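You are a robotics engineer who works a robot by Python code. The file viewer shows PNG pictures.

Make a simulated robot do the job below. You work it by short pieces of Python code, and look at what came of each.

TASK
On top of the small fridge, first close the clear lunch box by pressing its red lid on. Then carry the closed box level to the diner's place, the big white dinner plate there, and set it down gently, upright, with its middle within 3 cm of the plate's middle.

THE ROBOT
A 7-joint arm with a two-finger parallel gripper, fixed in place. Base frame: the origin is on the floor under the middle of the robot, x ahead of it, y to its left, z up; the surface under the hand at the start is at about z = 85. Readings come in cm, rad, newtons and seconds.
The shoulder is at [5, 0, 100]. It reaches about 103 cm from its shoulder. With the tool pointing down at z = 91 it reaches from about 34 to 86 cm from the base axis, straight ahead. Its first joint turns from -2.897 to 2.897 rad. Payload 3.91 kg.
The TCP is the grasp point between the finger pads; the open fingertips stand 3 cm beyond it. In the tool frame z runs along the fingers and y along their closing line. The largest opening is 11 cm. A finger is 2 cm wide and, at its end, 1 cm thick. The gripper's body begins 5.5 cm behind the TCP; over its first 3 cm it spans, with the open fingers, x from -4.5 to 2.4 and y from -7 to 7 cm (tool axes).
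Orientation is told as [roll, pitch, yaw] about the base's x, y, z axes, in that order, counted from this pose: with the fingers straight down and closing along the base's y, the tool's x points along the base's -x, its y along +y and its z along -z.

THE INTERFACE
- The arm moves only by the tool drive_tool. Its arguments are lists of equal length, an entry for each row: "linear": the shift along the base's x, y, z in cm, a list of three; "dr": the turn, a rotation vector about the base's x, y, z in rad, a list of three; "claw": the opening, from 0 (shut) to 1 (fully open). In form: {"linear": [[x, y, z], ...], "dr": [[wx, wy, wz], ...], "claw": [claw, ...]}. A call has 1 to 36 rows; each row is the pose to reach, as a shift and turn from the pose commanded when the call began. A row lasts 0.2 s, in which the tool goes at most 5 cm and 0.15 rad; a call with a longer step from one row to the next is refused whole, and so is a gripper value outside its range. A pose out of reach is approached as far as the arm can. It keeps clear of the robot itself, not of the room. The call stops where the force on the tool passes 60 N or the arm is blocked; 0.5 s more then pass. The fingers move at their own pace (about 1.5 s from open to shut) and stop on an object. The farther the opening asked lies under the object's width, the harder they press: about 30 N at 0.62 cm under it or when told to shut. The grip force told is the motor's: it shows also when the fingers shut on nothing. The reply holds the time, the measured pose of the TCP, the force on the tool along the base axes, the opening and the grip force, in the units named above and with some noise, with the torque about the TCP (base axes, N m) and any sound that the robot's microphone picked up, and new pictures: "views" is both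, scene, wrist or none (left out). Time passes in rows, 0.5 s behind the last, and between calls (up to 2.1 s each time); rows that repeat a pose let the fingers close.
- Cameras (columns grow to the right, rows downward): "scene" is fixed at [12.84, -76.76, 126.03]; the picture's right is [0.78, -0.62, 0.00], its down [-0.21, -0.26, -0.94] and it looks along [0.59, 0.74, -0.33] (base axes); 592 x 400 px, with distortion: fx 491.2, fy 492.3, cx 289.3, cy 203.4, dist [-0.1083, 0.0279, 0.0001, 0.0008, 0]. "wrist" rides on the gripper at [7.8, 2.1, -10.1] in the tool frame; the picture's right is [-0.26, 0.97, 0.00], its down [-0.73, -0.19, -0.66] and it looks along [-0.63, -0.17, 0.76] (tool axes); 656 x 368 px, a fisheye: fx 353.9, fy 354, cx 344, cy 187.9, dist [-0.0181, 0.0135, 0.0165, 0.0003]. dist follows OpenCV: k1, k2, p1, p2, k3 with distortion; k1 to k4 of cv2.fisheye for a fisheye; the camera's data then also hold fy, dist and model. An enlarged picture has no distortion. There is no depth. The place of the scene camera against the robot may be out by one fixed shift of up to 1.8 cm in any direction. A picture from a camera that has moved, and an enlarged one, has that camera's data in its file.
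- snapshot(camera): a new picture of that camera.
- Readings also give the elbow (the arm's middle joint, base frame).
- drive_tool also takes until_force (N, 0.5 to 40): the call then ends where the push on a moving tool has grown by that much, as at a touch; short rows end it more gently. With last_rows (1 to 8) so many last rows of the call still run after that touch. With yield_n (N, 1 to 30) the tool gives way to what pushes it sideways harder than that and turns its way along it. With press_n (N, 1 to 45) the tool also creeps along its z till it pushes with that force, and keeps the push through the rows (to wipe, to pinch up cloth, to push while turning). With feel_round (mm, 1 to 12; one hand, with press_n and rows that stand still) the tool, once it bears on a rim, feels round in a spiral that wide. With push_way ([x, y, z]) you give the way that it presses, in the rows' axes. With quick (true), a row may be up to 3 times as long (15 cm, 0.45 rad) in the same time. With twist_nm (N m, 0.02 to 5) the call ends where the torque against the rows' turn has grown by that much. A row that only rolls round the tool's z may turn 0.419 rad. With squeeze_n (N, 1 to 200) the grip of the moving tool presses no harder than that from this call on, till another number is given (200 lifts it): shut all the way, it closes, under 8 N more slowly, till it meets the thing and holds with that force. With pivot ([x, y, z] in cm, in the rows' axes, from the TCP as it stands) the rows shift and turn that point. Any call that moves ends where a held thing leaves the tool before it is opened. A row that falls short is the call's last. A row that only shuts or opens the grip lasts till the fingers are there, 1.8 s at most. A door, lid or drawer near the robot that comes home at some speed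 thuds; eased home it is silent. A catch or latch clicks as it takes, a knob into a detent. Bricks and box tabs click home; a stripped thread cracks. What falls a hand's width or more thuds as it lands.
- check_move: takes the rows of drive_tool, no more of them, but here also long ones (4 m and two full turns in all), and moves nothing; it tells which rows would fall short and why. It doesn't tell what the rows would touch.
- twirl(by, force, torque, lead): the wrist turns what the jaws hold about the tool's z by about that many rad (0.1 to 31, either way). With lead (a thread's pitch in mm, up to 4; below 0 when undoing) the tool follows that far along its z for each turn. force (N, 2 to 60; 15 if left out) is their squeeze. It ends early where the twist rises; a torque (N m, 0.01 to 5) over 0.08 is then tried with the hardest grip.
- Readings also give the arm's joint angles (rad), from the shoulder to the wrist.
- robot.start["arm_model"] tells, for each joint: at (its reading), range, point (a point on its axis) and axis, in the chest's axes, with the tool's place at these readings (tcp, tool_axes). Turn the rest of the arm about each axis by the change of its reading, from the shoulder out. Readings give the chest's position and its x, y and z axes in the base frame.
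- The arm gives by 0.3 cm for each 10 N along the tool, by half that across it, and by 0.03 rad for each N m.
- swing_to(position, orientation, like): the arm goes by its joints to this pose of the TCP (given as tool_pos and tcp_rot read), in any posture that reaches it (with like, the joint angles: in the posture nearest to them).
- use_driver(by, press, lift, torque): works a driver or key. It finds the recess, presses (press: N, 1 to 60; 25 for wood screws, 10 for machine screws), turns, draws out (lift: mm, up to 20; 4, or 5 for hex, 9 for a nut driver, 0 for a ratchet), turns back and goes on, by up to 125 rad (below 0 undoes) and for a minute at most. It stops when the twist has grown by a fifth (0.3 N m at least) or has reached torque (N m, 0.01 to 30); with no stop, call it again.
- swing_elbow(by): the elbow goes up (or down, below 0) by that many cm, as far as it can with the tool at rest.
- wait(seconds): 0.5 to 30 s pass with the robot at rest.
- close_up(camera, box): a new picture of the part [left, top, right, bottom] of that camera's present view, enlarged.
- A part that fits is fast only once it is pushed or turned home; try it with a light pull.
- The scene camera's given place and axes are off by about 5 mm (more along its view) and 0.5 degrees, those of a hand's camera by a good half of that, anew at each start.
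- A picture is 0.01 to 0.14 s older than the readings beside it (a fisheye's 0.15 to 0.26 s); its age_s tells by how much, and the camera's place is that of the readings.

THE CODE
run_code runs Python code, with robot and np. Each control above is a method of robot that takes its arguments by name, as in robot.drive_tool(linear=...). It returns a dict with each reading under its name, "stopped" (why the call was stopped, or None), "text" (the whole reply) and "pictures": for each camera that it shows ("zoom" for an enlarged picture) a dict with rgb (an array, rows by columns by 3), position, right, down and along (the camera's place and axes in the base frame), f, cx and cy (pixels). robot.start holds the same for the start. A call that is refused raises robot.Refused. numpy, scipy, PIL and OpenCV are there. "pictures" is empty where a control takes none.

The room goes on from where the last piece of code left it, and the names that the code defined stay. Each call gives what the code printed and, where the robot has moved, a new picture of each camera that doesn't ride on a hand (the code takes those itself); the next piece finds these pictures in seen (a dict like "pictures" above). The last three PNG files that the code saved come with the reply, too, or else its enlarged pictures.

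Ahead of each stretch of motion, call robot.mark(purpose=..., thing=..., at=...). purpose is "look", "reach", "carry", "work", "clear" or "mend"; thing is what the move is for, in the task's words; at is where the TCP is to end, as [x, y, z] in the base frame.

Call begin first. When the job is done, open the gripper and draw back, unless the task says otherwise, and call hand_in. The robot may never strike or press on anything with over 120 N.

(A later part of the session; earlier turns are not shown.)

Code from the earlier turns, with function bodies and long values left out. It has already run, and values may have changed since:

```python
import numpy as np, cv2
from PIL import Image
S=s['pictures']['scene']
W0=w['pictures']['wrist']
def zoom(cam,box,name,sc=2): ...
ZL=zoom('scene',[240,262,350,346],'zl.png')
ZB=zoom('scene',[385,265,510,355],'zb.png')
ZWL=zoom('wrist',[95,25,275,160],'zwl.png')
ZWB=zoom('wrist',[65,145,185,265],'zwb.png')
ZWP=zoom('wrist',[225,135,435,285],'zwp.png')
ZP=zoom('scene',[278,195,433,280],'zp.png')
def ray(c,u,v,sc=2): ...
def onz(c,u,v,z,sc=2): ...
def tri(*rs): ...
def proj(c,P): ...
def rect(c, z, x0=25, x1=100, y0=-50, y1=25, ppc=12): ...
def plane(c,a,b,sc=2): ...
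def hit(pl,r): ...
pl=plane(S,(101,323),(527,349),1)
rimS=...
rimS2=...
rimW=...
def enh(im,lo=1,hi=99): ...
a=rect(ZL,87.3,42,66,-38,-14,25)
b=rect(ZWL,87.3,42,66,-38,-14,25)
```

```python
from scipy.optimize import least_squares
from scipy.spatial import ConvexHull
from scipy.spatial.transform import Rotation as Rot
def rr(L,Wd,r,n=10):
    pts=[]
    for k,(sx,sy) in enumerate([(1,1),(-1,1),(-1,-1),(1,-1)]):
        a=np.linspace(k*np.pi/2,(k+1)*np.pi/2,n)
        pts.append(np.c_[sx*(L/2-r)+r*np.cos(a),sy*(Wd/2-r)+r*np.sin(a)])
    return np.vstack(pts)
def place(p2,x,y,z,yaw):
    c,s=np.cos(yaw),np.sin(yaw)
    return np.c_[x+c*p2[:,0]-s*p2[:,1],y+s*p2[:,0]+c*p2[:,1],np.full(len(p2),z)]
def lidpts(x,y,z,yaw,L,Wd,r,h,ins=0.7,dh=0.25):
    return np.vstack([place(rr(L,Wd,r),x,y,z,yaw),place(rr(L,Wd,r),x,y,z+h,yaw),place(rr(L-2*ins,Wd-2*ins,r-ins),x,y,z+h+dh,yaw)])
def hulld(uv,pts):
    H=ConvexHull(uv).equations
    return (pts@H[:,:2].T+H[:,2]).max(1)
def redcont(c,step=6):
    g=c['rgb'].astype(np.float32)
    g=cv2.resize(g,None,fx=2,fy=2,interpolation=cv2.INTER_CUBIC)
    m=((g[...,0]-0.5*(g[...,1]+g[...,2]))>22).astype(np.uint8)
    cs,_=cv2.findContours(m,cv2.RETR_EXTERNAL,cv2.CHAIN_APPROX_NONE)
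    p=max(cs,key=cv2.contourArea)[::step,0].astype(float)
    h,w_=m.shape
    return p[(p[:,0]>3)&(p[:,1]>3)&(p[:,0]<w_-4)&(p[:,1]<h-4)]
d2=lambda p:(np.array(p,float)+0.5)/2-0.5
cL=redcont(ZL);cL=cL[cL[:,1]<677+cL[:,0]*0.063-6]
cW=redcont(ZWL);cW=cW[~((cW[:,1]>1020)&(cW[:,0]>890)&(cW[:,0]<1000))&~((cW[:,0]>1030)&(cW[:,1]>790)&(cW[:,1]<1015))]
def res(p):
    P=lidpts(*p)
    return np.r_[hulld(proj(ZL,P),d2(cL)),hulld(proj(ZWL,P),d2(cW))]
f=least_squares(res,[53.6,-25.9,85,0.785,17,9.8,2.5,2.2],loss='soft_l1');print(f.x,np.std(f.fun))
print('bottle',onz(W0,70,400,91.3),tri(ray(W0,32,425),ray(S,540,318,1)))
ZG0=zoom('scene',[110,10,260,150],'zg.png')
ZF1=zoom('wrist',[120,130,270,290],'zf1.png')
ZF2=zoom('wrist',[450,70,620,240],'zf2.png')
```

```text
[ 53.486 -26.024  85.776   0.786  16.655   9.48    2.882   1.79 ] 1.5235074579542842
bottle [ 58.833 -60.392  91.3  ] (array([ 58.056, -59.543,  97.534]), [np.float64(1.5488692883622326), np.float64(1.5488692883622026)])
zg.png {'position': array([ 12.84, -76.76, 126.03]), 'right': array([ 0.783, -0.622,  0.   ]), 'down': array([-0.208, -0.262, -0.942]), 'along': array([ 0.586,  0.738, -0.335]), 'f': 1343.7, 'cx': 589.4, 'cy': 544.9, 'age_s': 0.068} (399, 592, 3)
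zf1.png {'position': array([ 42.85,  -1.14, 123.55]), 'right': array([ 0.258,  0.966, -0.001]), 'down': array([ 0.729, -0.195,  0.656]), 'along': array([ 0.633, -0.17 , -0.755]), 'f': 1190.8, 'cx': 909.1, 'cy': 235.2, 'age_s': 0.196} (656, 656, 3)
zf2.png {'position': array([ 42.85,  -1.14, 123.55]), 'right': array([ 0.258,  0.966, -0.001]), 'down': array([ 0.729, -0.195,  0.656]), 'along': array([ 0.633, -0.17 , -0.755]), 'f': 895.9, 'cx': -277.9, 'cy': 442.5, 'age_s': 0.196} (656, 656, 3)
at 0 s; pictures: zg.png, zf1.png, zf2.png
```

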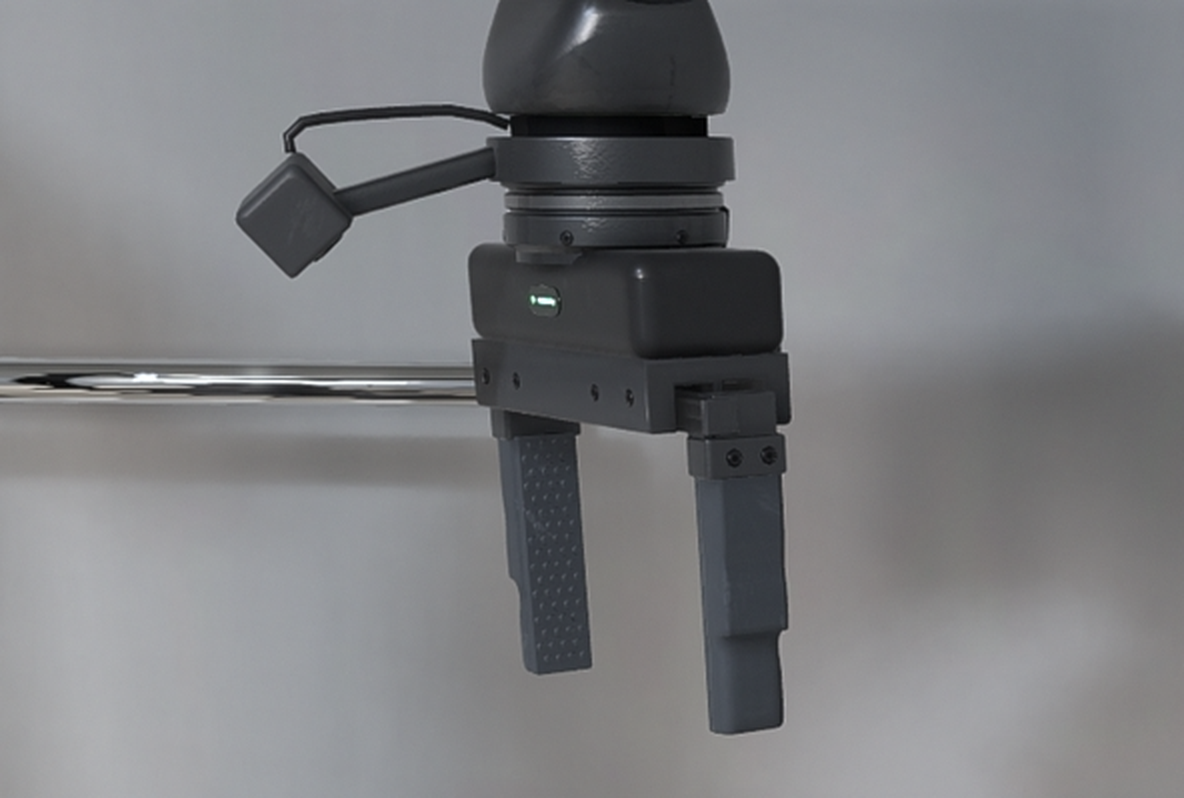

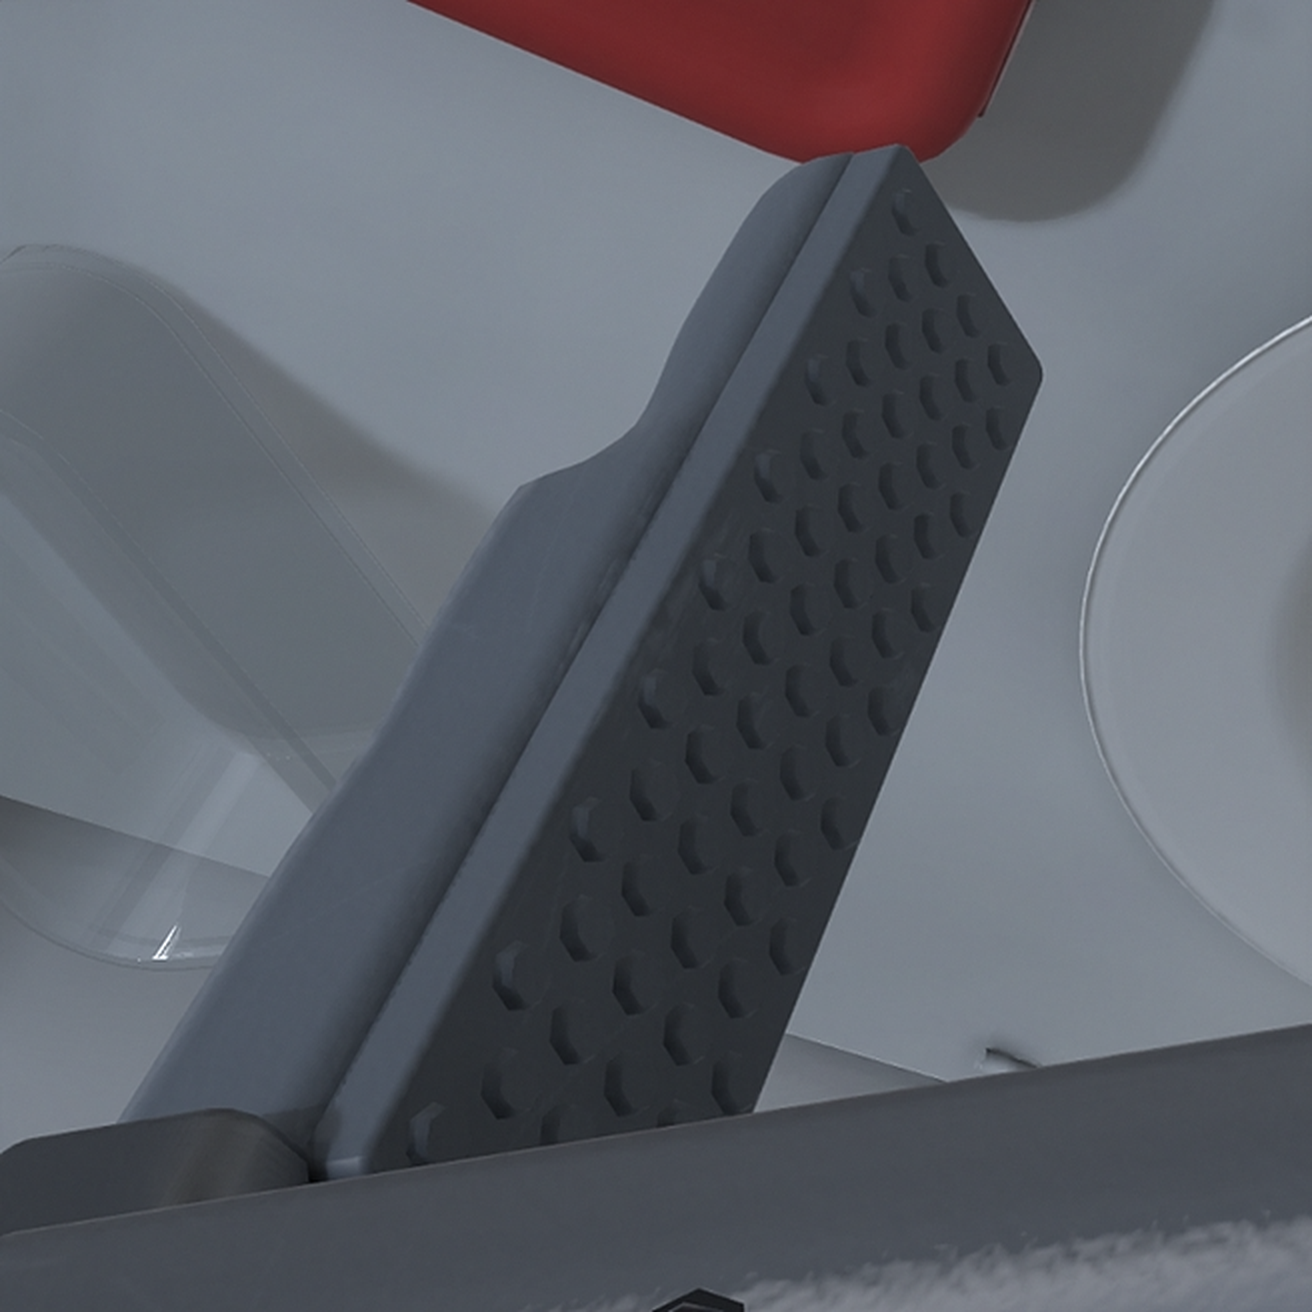

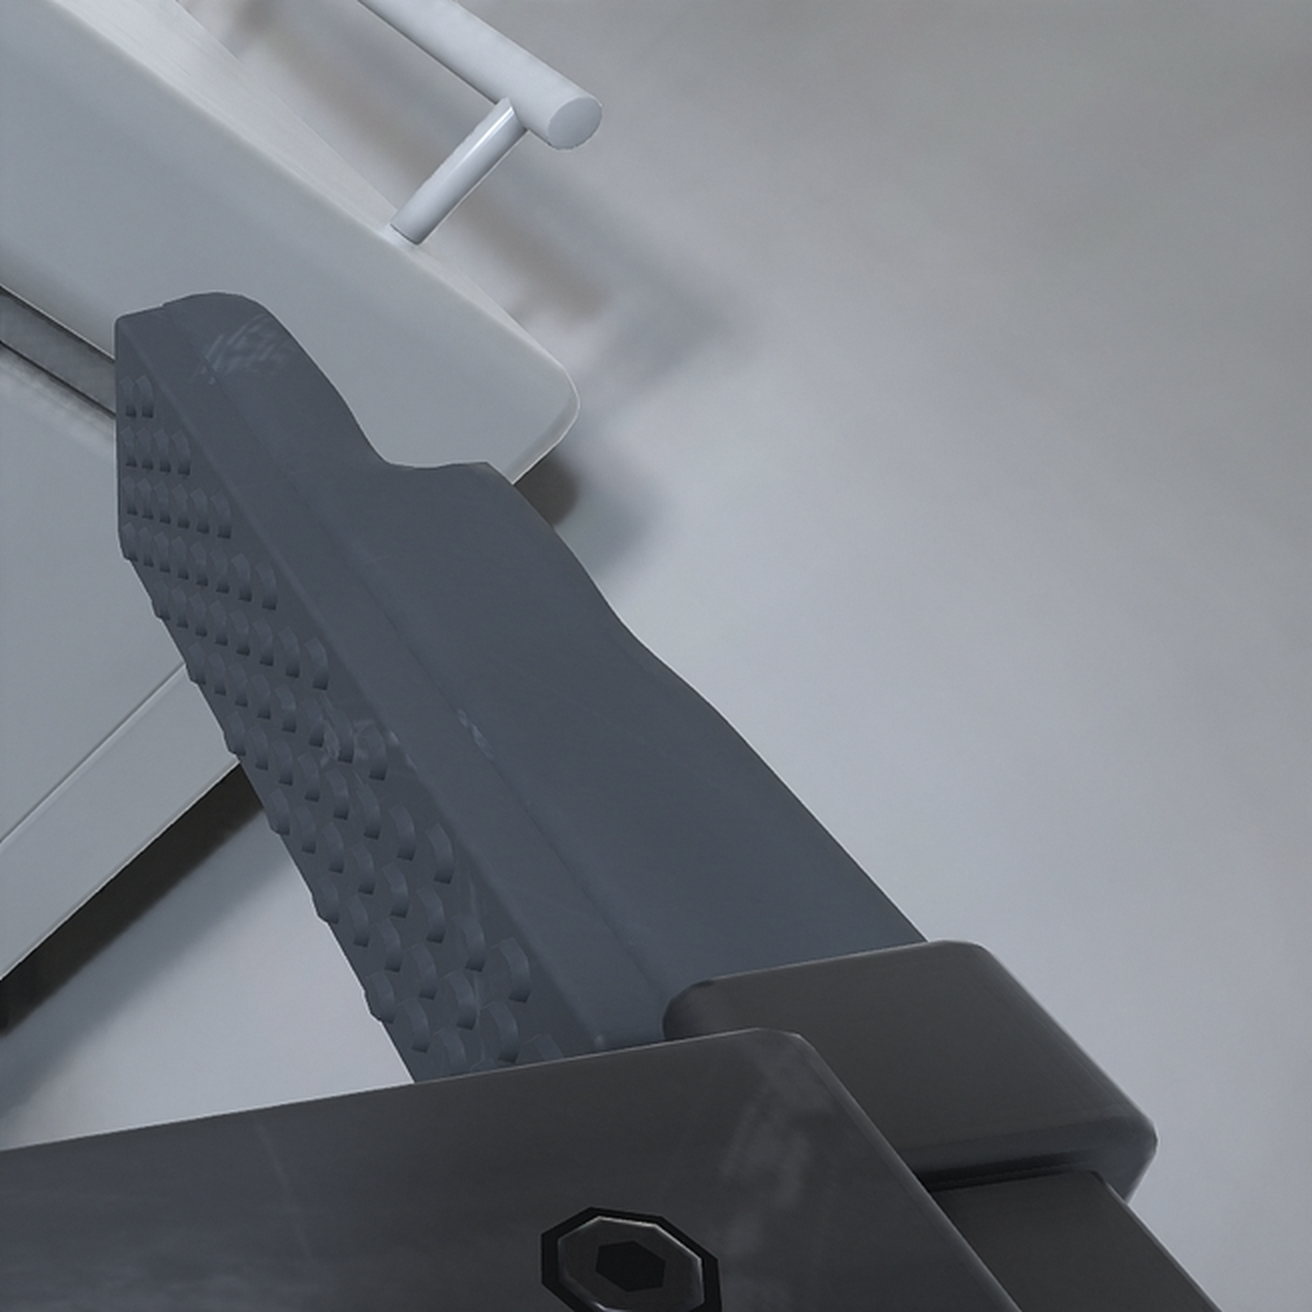

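```python
R0=np.diag([-1.,1,-1])
def toolR(rpy): return Rot.from_euler('xyz',rpy).as_matrix()@R0
T0=np.array(robot.start['tool_pos']);Rt0=toolR(robot.start['tcp_rot'])
u2=lambda p:(p+0.5)*2-0.5
for q in [(1,-5.5,3),(-1,-5.5,3),(1,5.5,3),(-1,5.5,3),(1,-6.5,3),(-1,-6.5,3)]:
    P=T0+Rt0@np.array(q)
    print(q,u2(proj(ZF1,P)),u2(proj(ZF2,P)),u2(proj(ZG0,P)))
for c,uv in [(ZF1,(907,146)),(ZF1,(1046,373)),(ZF2,(114,318)),(ZF2,(119,548))]:
    print(Rt0.T@(onz(c,*uv,T0[2]-3)-T0))
for a,b in [((253,616),(630,397)),((382,613),(595,392)),((875,556),(517,381)),((1095,508),(486,377))]:
    X,e=tri(ray(W0,*a),ray(ZG0,*b));print(Rt0.T@(X-T0),e[0])
way=[((53.5,-26,98),0.786),((53.5,-26,88.5),0.786),((56,-29,99),0.6),((66.9,-44.3,100),-0.087),((66.9,-44.3,92),-0.087),((66.9,-44.3,100),-0.087),((79.5,-13.4,100),-0.087),((79.5,-13.4,92),-0.087)]
print(robot.check_move(linear=[list(np.array(p)-T0) for p,y in way],dr=[[0,0,y] for p,y in way],claw=[1]*len(way))['text'])
```

```text
(1, -5.5, 3) [[986.33  152.507]] [[-1181.535   645.957]] [[709.697 710.516]]
(-1, -5.5, 3) [[1122.969  383.651]] [[-1078.734   819.858]] [[770.398 701.821]]
(1, 5.5, 3) [[2727.765 -267.731]] [[128.636 329.79 ]] [[538.057 655.523]]
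(-1, 5.5, 3) [[2733.794   28.487]] [[133.172 552.65 ]] [[595.4   648.391]]
(1, -6.5, 3) [[848.842 185.685]] [[-1284.974   670.918]] [[727.106 716.093]]
(-1, -6.5, 3) [[994.356 412.009]] [[-1175.496   841.193]] [[788.119 707.231]]
[ 1.182 -5.97   2.993]
[-0.77  -5.977  2.995]
[1.123 5.396 3.004]
[-0.928  5.389  3.006]
[ 2.537 -5.199 -6.136] 0.3505390641263952
[ 2.479 -3.046 -6.115] 0.3545367919219614
[ 2.238  2.336 -6.013] 0.3420240197773329
[ 2.101  4.703 -5.953] 0.3422677936413125
every row is in reach
at 0 s; pictures: scene
```

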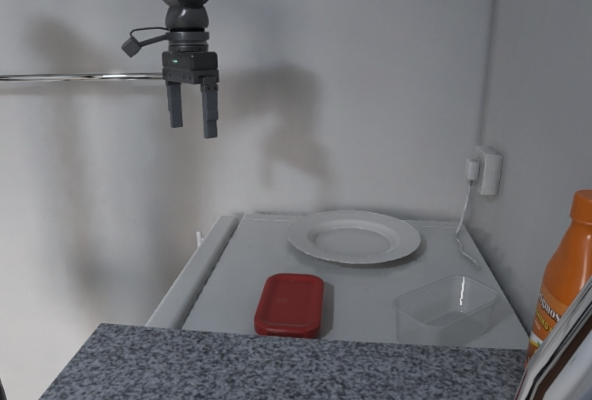

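```python
cmd={'p':np.array([50.72,-3.17,113.5]),'yaw':0.0,'claw':1.0}
def ease(n):
    t=np.arange(1,n+1)/n;return 3*t**2-2*t**3
def run(P,Y,C,**kw):
    P=np.array(P,float)
    r=robot.drive_tool(linear=(P-cmd['p']).tolist(),dr=[[0,0,float(y-cmd['yaw'])] for y in Y],claw=[float(c) for c in C],**kw)
    cmd.update(p=P[-1].copy(),yaw=float(Y[-1]),claw=float(C[-1]))
    print(r['text']);return r
def go(p,yaw=None,claw=None,n=8,**kw):
    yaw=cmd['yaw'] if yaw is None else yaw;claw=cmd['claw'] if claw is None else claw
    s=ease(n)
    return run(cmd['p']+np.outer(s,np.array(p)-cmd['p']),cmd['yaw']+s*(yaw-cmd['yaw']),[claw]*n,**kw)
robot.mark(purpose='reach',thing='red lid',at=[53.5,-25.7,88.5])
r1=go([53.5,-25.7,102],0.786,n=12,views='wrist')
W1=r1['pictures']['wrist']
Image.fromarray(W1['rgb']).resize((1312,736),Image.LANCZOS).save('w1.png')
```

```text
time: 2.9
tool_pos: [53.47, -25.87, 101.95]
tcp_rot: [-0.003, 0.002, 0.788]
force: [0.3, 0.4, 0.6]
wrist_torque: [-0.04, -0.01, 0.0]
gripper_width: 11.02
grip_force: 0.2
joint angles: [0.41, 0.344, -0.099, 1.728, 0.038, 1.066, -1.311]
elbow: [21.33, -7.33, 138.25]
joints allow a turn about the tool's z of: [5.061, -1.92]
chest position: [0.03, 0.06, 99.94]
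chest axes: [[1.0, 0.0002, 0.0], [-0.0002, 1.0, 0.0], [0.0, 0.0, 1.0]]
at 3 s; pictures: scene, w1.png
```

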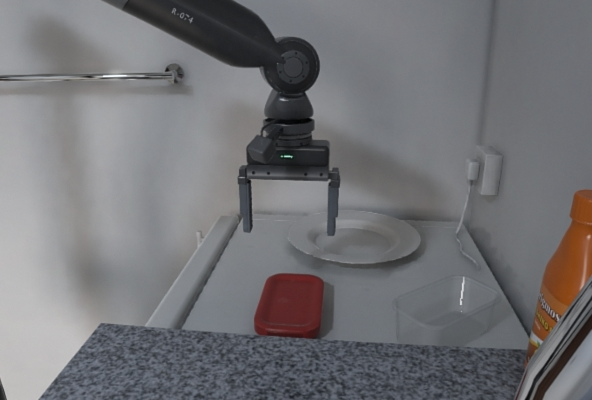

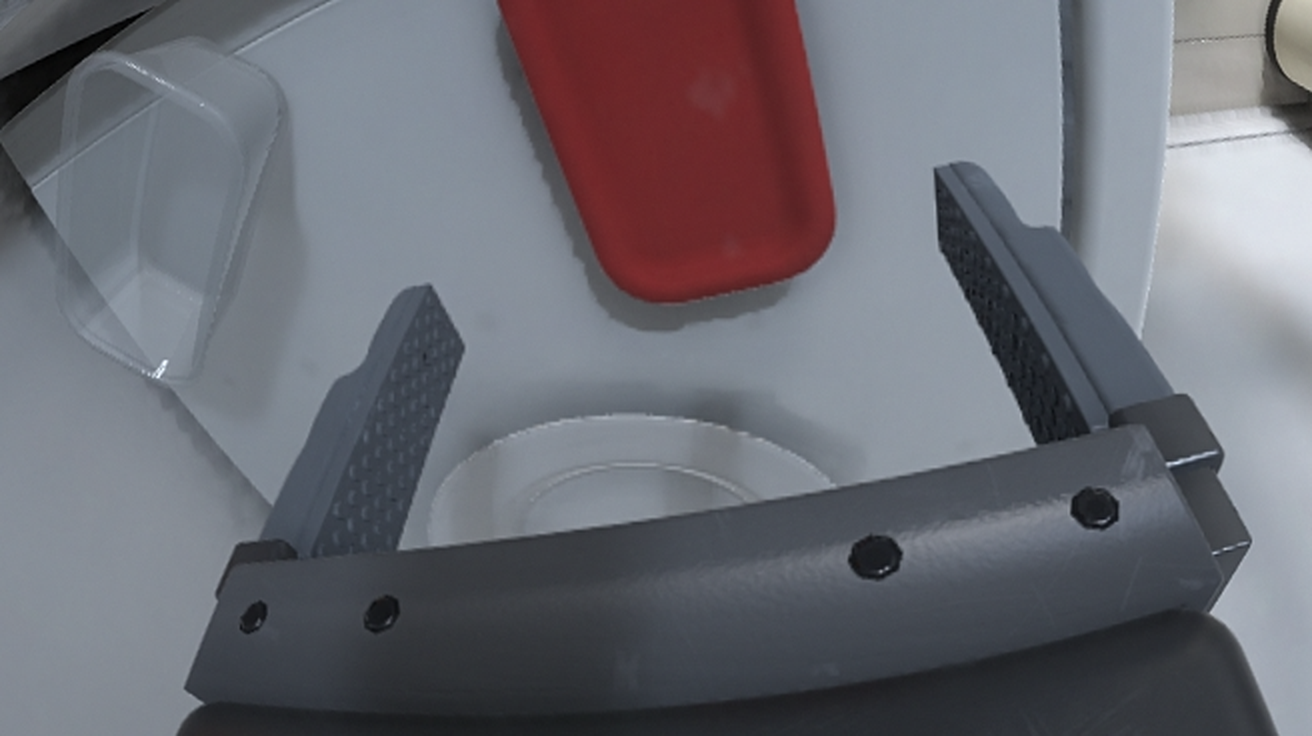

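```python
Z1L=zoom('wrist',[240,0,430,165],'z1l.png')
Z1B=zoom('wrist',[20,12,155,200],'z1b.png')
ZG1=zoom('scene',[215,135,365,245],'zg1.png')
```

```text
z1l.png {'position': array([ 46.49, -30.02, 112.06]), 'right': array([-0.503,  0.864, -0.005]), 'down': array([0.651, 0.383, 0.656]), 'along': array([ 0.569,  0.327, -0.755]), 'f': 1067.8, 'cx': 360.5, 'cy': 688.3, 'age_s': 0.202} (656, 656, 3)
z1b.png {'position': array([ 46.49, -30.02, 112.06]), 'right': array([-0.503,  0.864, -0.005]), 'down': array([0.651, 0.383, 0.656]), 'along': array([ 0.569,  0.327, -0.755]), 'f': 767.1, 'cx': 1111.7, 'cy': 611.1, 'age_s': 0.202} (656, 656, 3)
zg1.png {'position': array([ 12.84, -76.76, 126.03]), 'right': array([ 0.783, -0.622,  0.   ]), 'down': array([-0.208, -0.262, -0.942]), 'along': array([ 0.586,  0.738, -0.335]), 'f': 1778.8, 'cx': 293.6, 'cy': 248.2, 'age_s': 0.041} (399, 592, 3)
at 3 s; pictures: z1l.png, z1b.png, zg1.png
```

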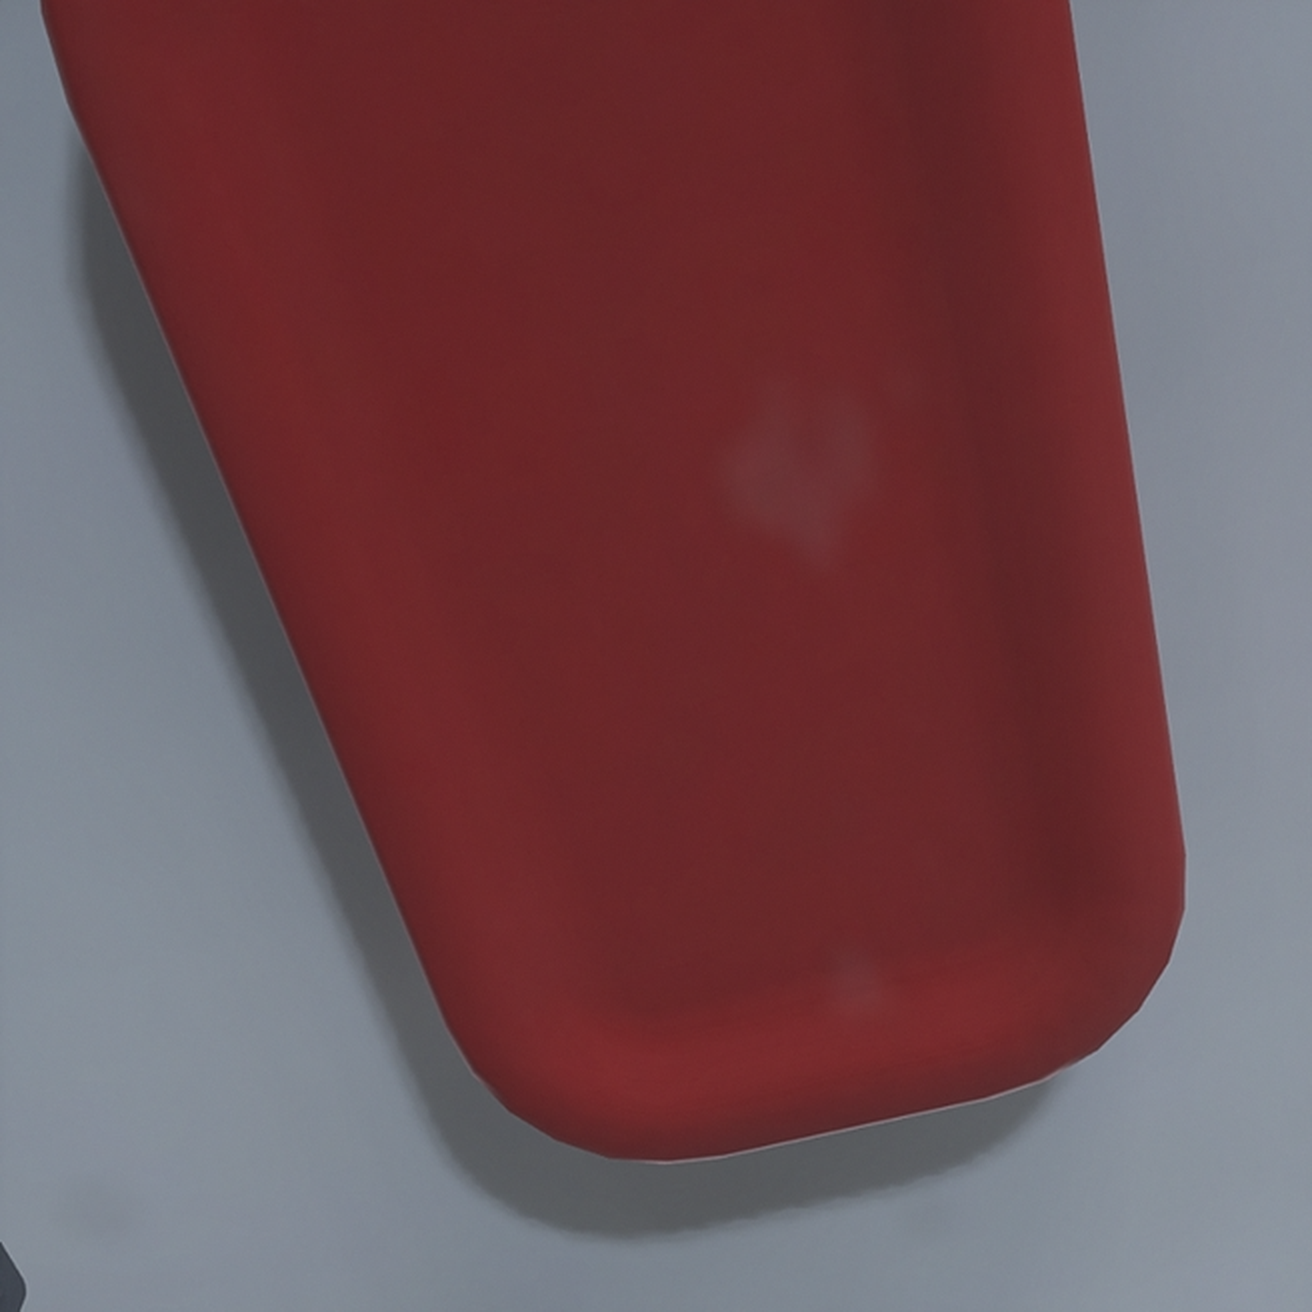

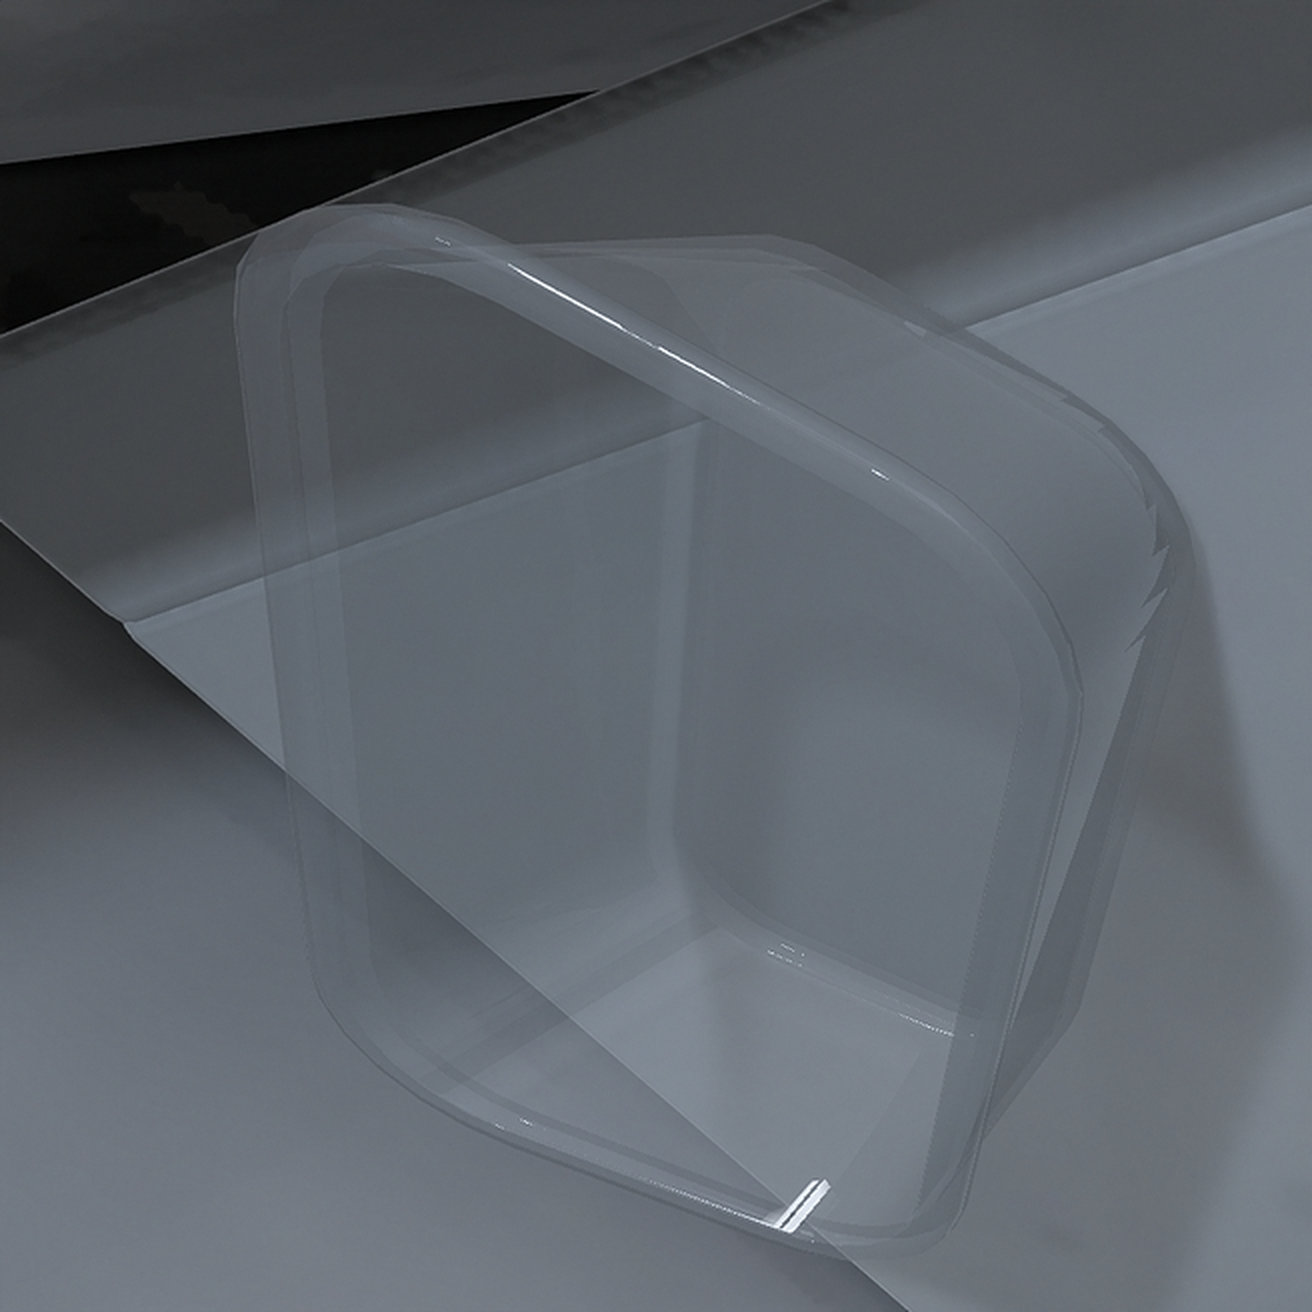

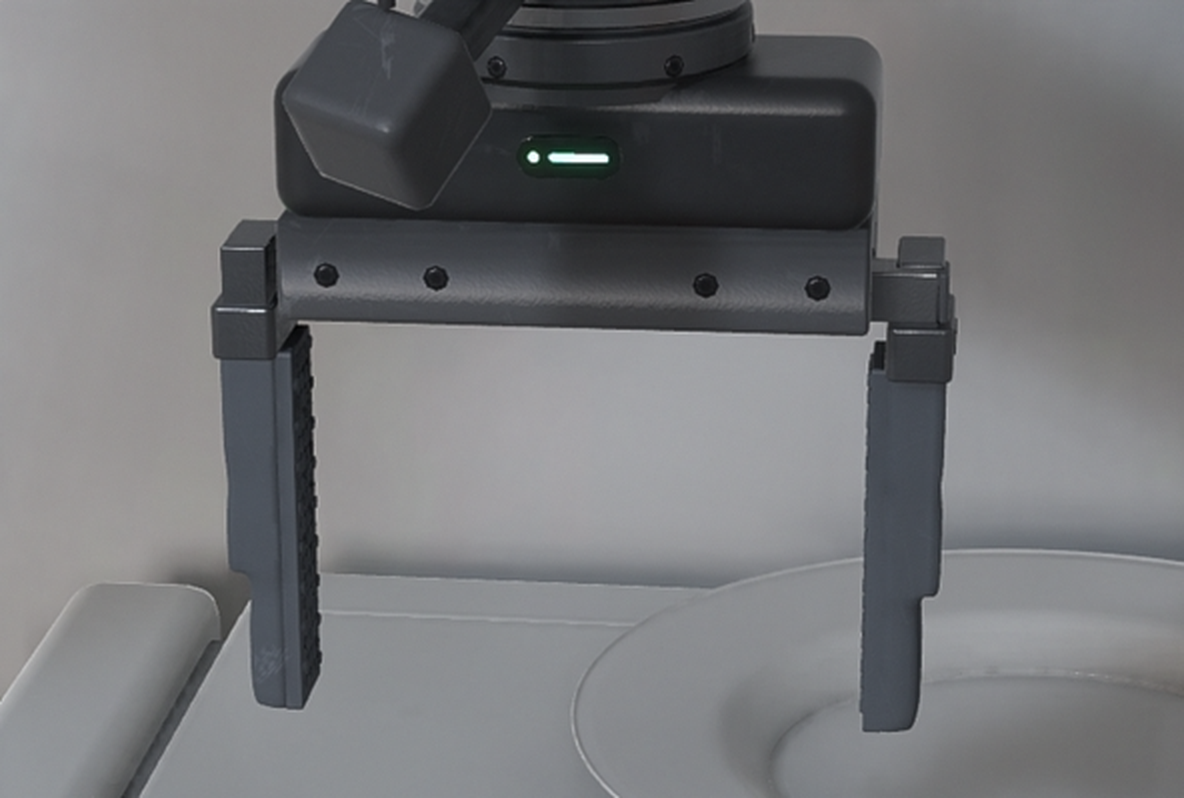

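```python
Rct=np.array([[-0.2588,0.9659,0],[-0.7292,-0.1954,-0.6558],[-0.6335,-0.1698,0.7549]]).T;pct=np.array([7.82,2.095,-10.08])
def camR(c): return np.array([c['right'],c['down'],c['along']]).T
def toolof(c):
    R=camR(c)@Rct.T;R=Rot.from_matrix(R).as_matrix();return np.array(c['position'])-R@pct,R
def setcam(c,p,R):
    d=dict(c);d.update(position=p,right=R[:,0],down=R[:,1],along=R[:,2]);return d
rv=lambda w:Rot.from_rotvec(w).as_matrix()
poses={0:toolof(W0),1:toolof(Z1L)}
print(poses[1][0],Rot.from_matrix(poses[1][1]@R0).as_euler('xyz'))
c1=redcont(Z1L,10)
rim1=[(236,270),(234,320),(250,460),(268,620),(286,775),(305,940),(318,990),(350,1040),(400,1088),(460,1124),(600,1177),(760,1237),(820,1255),(900,1256),(945,1238),(968,1195),(1000,1060),(1040,905),(1078,745),(1083,695),(1072,645),(1040,585),(1000,537),(950,494),(800,407),(650,326),(520,255),(450,218),(390,204),(325,205),(265,228)]
par={'sp':([0,0,0],1.0),'sr':([0,0,0],0.008),'wp':([0,0,0],0.3),'wr':([0,0,0],0.005),
 'lid':([53.5,-26,85.3,0.786],None),'lsz':([16.7,9.6,2.8,1.9],None),'box':([66.9,-44.3,91,-0.087],None),'bsz':([16.2,9.2,2.6],None),'bth':([0.3],0.2),
 'scr':([2.3,2.7,4.95,-6.1],None),'fin':([1,5.55,3],0.06)}
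for k in poses: par['tp%d'%k]=([0,0,0],0.06);par['tr%d'%k]=([0,0,0],0.002)
def tool(v,k): p,R=poses[k];return p+v['tp%d'%k],rv(v['tr%d'%k])@R
def cam(v,c,k):
    if k is None: return setcam(c,np.array(c['position'])+v['sp'],rv(v['sr'])@camR(c))
    p,R=tool(v,k);return setcam(c,p+R@(pct+v['wp']),R@rv(v['wr'])@Rct)
feats=[[(ZL,None,(483,362),3),(ZWL,0,(692,702),3),(Z1L,1,(800,470),4)],
       [(ZL,None,(568,177),2),(ZWL,0,(983,875),2),(Z1L,1,(856,985),3)],
       [(ZP,None,(560,428),2),(ZWP,0,(657,686),2)],
       [(ZWB,0,(559,799),1.5),(Z1B,1,(127,625),1.5)]]
def scr(v):
    x,a,b,z=v['scr'];return np.array([[x,-b,z],[x,-a,z],[x,a,z],[x,b,z]])
def fin(v):
    x,y,z=v['fin'];return np.array([[x,-y,z],[-x,-y,z],[x,y,z],[-x,y,z]])
tobs=[(W0,0,0,scr,[0,1,2,3],[(253,616),(382,613),(875,556),(1095,508)],1),
      (ZG0,None,0,scr,[0,1,2,3],[(630,397),(595,392),(517,381),(486,377)],0.7),
      (ZG1,None,1,scr,[0,1,2,3],[(818,288),(706,285),(436,278),(326,274)],0.7),
      (ZF1,0,0,fin,[0,1],[(907,143),(1047,373)],2),(ZF2,0,0,fin,[2,3],[(114,318),(119,548)],2),
      (ZG0,None,0,fin,[2,3],[(537,674),(592,667)],1),(ZG1,None,1,fin,[0,2],[(863,731),(303,709)],1)]
lobs=[(ZL,None,cL[::4]),(ZWL,0,cW[::5]),(Z1L,1,c1[::4])]
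bobs=[(ZB,None,rimS+rimS2),(ZWB,0,rimW),(Z1B,1,rim1)]
def boxpts(v):
    x,y,z,yaw=v['box'];q=rr(*v['bsz']);return np.vstack([place(q,x,y,z,yaw),place(q,x,y,z-v['bth'][0],yaw)])
extra=[]
def resid(v):
    out={}
    out['prior']=np.concatenate([(v[k]-np.array(a))/s for k,(a,s) in par.items() if s is not None])
    o=[]
    for ft in feats:
        cs=[cam(v,c,k) for c,k,_,_ in ft];X,_=tri(*[ray(c,*o_[2]) for c,o_ in zip(cs,ft)])
        o+=[(proj(c,X)[0]-d2(o_[2]))/o_[3] for c,o_ in zip(cs,ft)]
    out['feat']=np.concatenate(o);o=[]
    for c,k,kt,fn,idx,uv,s in tobs:
        p,R=tool(v,kt);o.append(((proj(cam(v,c,k),p+fn(v)[idx]@R.T)-d2(uv))/s).ravel())
    out['tool']=np.concatenate(o)
    P=lidpts(*v['lid'],*v['lsz'])
    for i,(c,k,pts) in enumerate(lobs): out['lid%d'%i]=hulld(proj(cam(v,c,k),P),d2(pts))/2
    P=boxpts(v)
    for i,(c,k,pts) in enumerate(bobs): out['box%d'%i]=hulld(proj(cam(v,c,k),P),d2(pts))/1.5
    for i,fn in enumerate(extra): out['ex%d'%i]=fn(v)
    return out
def solve():
    keys=list(par);sz=[len(par[k][0]) for k in keys];ix=np.cumsum([0]+sz)
    un=lambda x:{k:x[ix[i]:ix[i+1]] for i,k in enumerate(keys)}
    x0=np.concatenate([par[k][0] for k in keys]).astype(float)
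    f=least_squares(lambda x:np.concatenate(list(resid(un(x)).values())),x0,loss='soft_l1',x_scale='jac',max_nfev=40)
    v=un(f.x);sd=un(np.sqrt(np.diag(np.linalg.pinv(f.jac.T@f.jac))))
    for k in keys: print(k,v[k],'+-',sd[k])
    print({k:round(float(np.sqrt(np.mean(r**2))),2) for k,r in resid(v).items()})
    return v
V=solve()
for ft in feats: print(tri(*[ray(cam(V,c,k),*uv) for c,k,uv,_ in ft])[0])
```

```text
[ 53.509 -25.987 101.979] [-0.004  0.001  0.789]
sp [-0.451 -1.035  0.85 ] +- [0.257 0.25  0.193]
sr [-0.002 -0.002  0.001] +- [0.002 0.002 0.003]
wp [-0.159  0.149  0.246] +- [0.056 0.024 0.089]
wr [ 0.003 -0.003 -0.004] +- [0.001 0.003 0.002]
lid [ 54.054 -25.893  85.927   0.79 ] +- [0.075 0.075 0.109 0.003]
lsz [16.928  9.737  2.976  1.532] +- [0.092 0.041 0.052 0.055]
box [ 67.837 -44.489  90.951  -0.096] +- [0.118 0.129 0.114 0.004]
bsz [16.223  9.04   2.535] +- [0.092 0.058 0.066]
bth [0.387] +- [0.045]
scr [ 2.369  2.527  4.611 -6.442] +- [0.044 0.016 0.024 0.08 ]
fin [0.985 5.592 2.995] +- [0.02  0.032 0.06 ]
tp0 [ 0.013 -0.01  -0.004] +- [0.056 0.059 0.053]
tr0 [-0.003 -0.001  0.004] +- [0.002 0.002 0.003]
tp1 [-0.012  0.013  0.002] +- [0.055 0.06  0.052]
tr1 [ 0.002  0.003 -0.003] +- [0.002 0.002 0.003]
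{'prior': 0.78, 'feat': 0.28, 'tool': 0.63, 'lid0': 0.29, 'lid1': 0.15, 'lid2': 0.2, 'box0': 0.37, 'box1': 0.63, 'box2': 0.58}
[ 53.095 -25.055  87.17 ]
[ 58.242 -21.009  87.225]
[ 80.17  -13.292  85.591]
[ 73.453 -56.611  84.859]
at 3 s; pictures: none, as the robot has not moved
```

```python
robot.mark(purpose='reach',thing='red lid',at=[54.05,-25.9,88.6])
r2=go([54.05,-25.7,88.65],0.789,n=9,views='wrist')
W2=r2['pictures']['wrist']
print(toolof(W2)[0])
Image.fromarray(W2['rgb']).resize((1312,736),Image.LANCZOS).save('w2.png')
ZG2=zoom('scene',[215,215,375,345],'zg2.png')
```

```text
time: 5.2
tool_pos: [54.1, -25.76, 88.56]
tcp_rot: [-0.003, 0.002, 0.788]
force: [0.7, 0.2, 0.6]
wrist_torque: [0.0, -0.03, -0.01]
gripper_width: 11.02
grip_force: 0.0
joint angles: [0.419, 0.518, -0.08, 1.84, 0.054, 0.782, -1.314]
elbow: [27.03, -10.43, 134.56]
joints allow a turn about the tool's z of: [5.061, -2.618]
chest position: [0.04, 0.06, 99.94]
chest axes: [[1.0, 0.0002, 0.0], [-0.0002, 1.0, 0.0], [0.0, 0.0, 1.0]]
[ 54.099 -25.706  88.534]
zg2.png {'position': array([ 12.84, -76.76, 126.03]), 'right': array([ 0.783, -0.622,  0.   ]), 'down': array([-0.208, -0.262, -0.942]), 'along': array([ 0.586,  0.738, -0.335]), 'f': 1491.7, 'cx': 278.4, 'cy': -35.3, 'age_s': 0.039} (399, 592, 3)
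at 5 s; pictures: scene, w2.png, zg2.png
```

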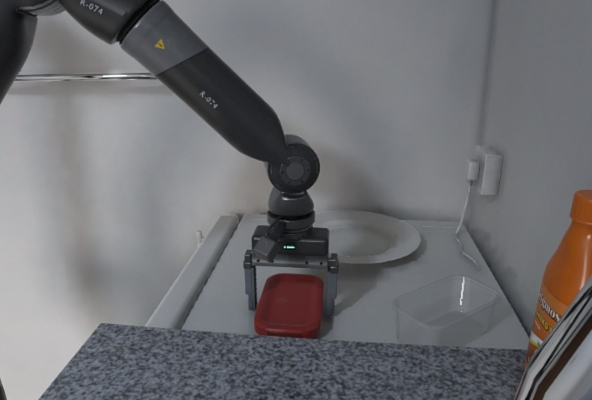

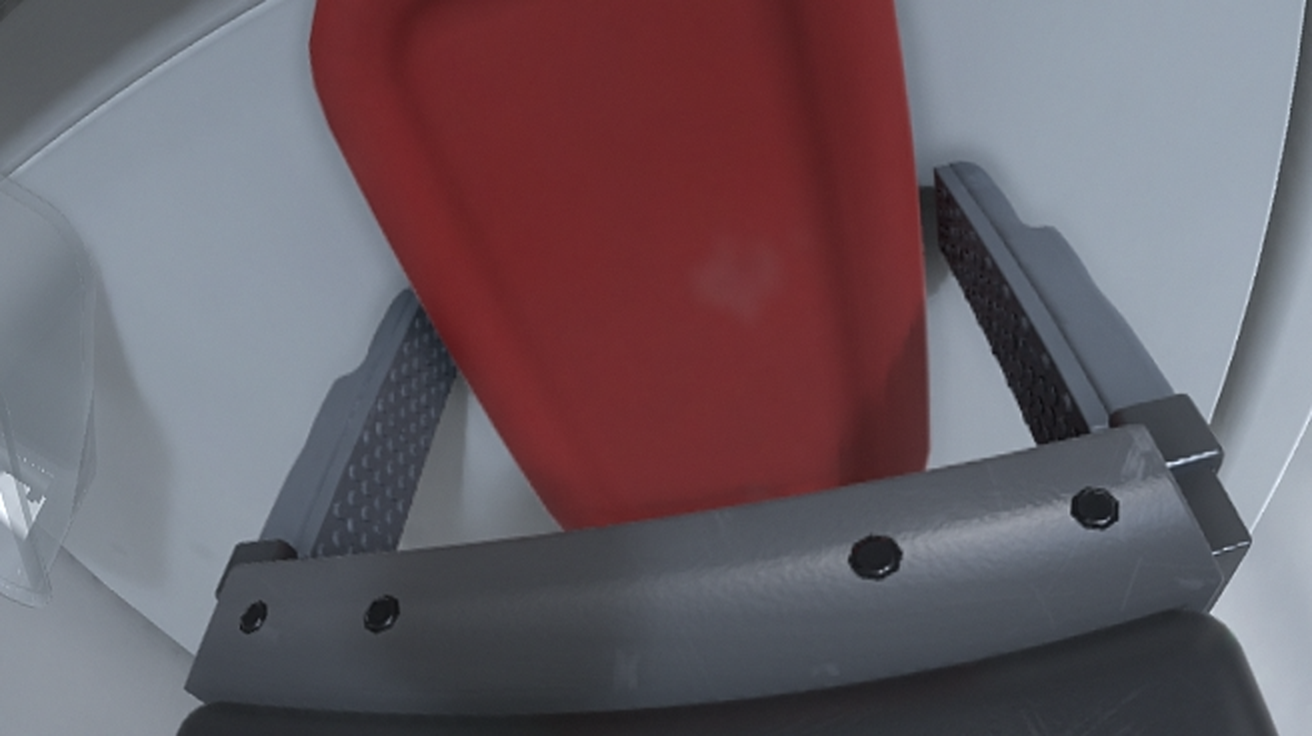

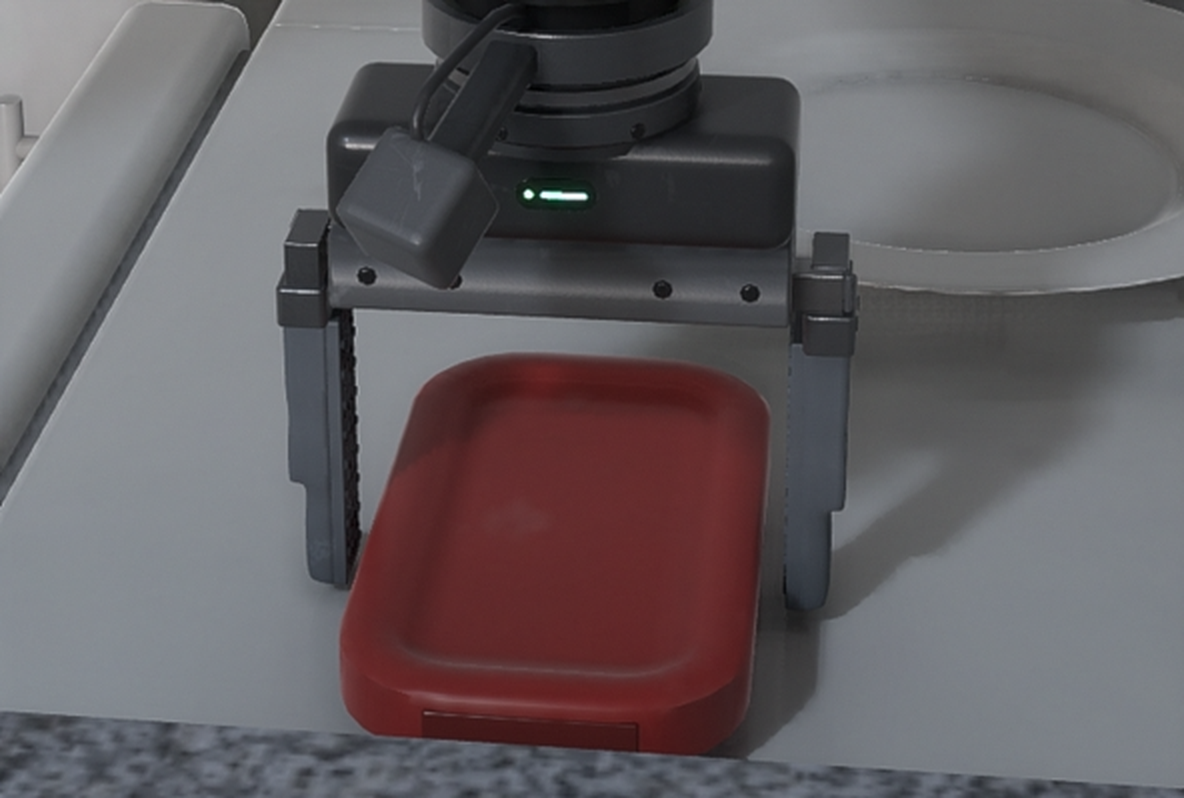

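```python
Z2L=zoom('wrist',[140,0,480,280],'z2l.png')
robot.mark(purpose='reach',thing='red lid',at=[54.05,-25.75,88.6])
r3=run([cmd['p']],[cmd['yaw']],[0],views='wrist')
W3=r3['pictures']['wrist']
Image.fromarray(W3['rgb']).resize((1312,736),Image.LANCZOS).save('w3.png')
ZG3=zoom('scene',[215,215,375,345],'zg3.png')
```

```text
z2l.png {'position': array([ 47.08, -29.75,  98.61]), 'right': array([-0.503,  0.864, -0.004]), 'down': array([0.651, 0.382, 0.656]), 'along': array([ 0.569,  0.328, -0.755]), 'f': 552.0, 'cx': 405.7, 'cy': 431.2, 'age_s': 0.2} (656, 656, 3)
time: 6.4
tool_pos: [54.09, -25.64, 88.62]
tcp_rot: [-0.002, 0.002, 0.788]
force: [-0.2, 0.2, 0.5]
mean force: [-0.14, -0.06, 0.75]
wrist_torque: [0.01, -0.04, -0.03]
gripper_width: 9.71
grip_force: 29.8
joint angles: [0.419, 0.517, -0.079, 1.838, 0.056, 0.787, -1.314]
elbow: [27.07, -10.12, 134.53]
joints allow a turn about the tool's z of: [5.061, -2.618]
chest position: [0.04, 0.06, 99.94]
chest axes: [[1.0, 0.0002, -0.0001], [-0.0002, 1.0, 0.0], [0.0001, 0.0, 1.0]]
zg3.png {'position': array([ 12.84, -76.76, 126.03]), 'right': array([ 0.783, -0.622,  0.   ]), 'down': array([-0.208, -0.262, -0.942]), 'along': array([ 0.586,  0.738, -0.335]), 'f': 1491.7, 'cx': 278.4, 'cy': -35.3, 'age_s': 0.092} (399, 592, 3)
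at 6 s; pictures: scene, z2l.png, w3.png, zg3.png
```

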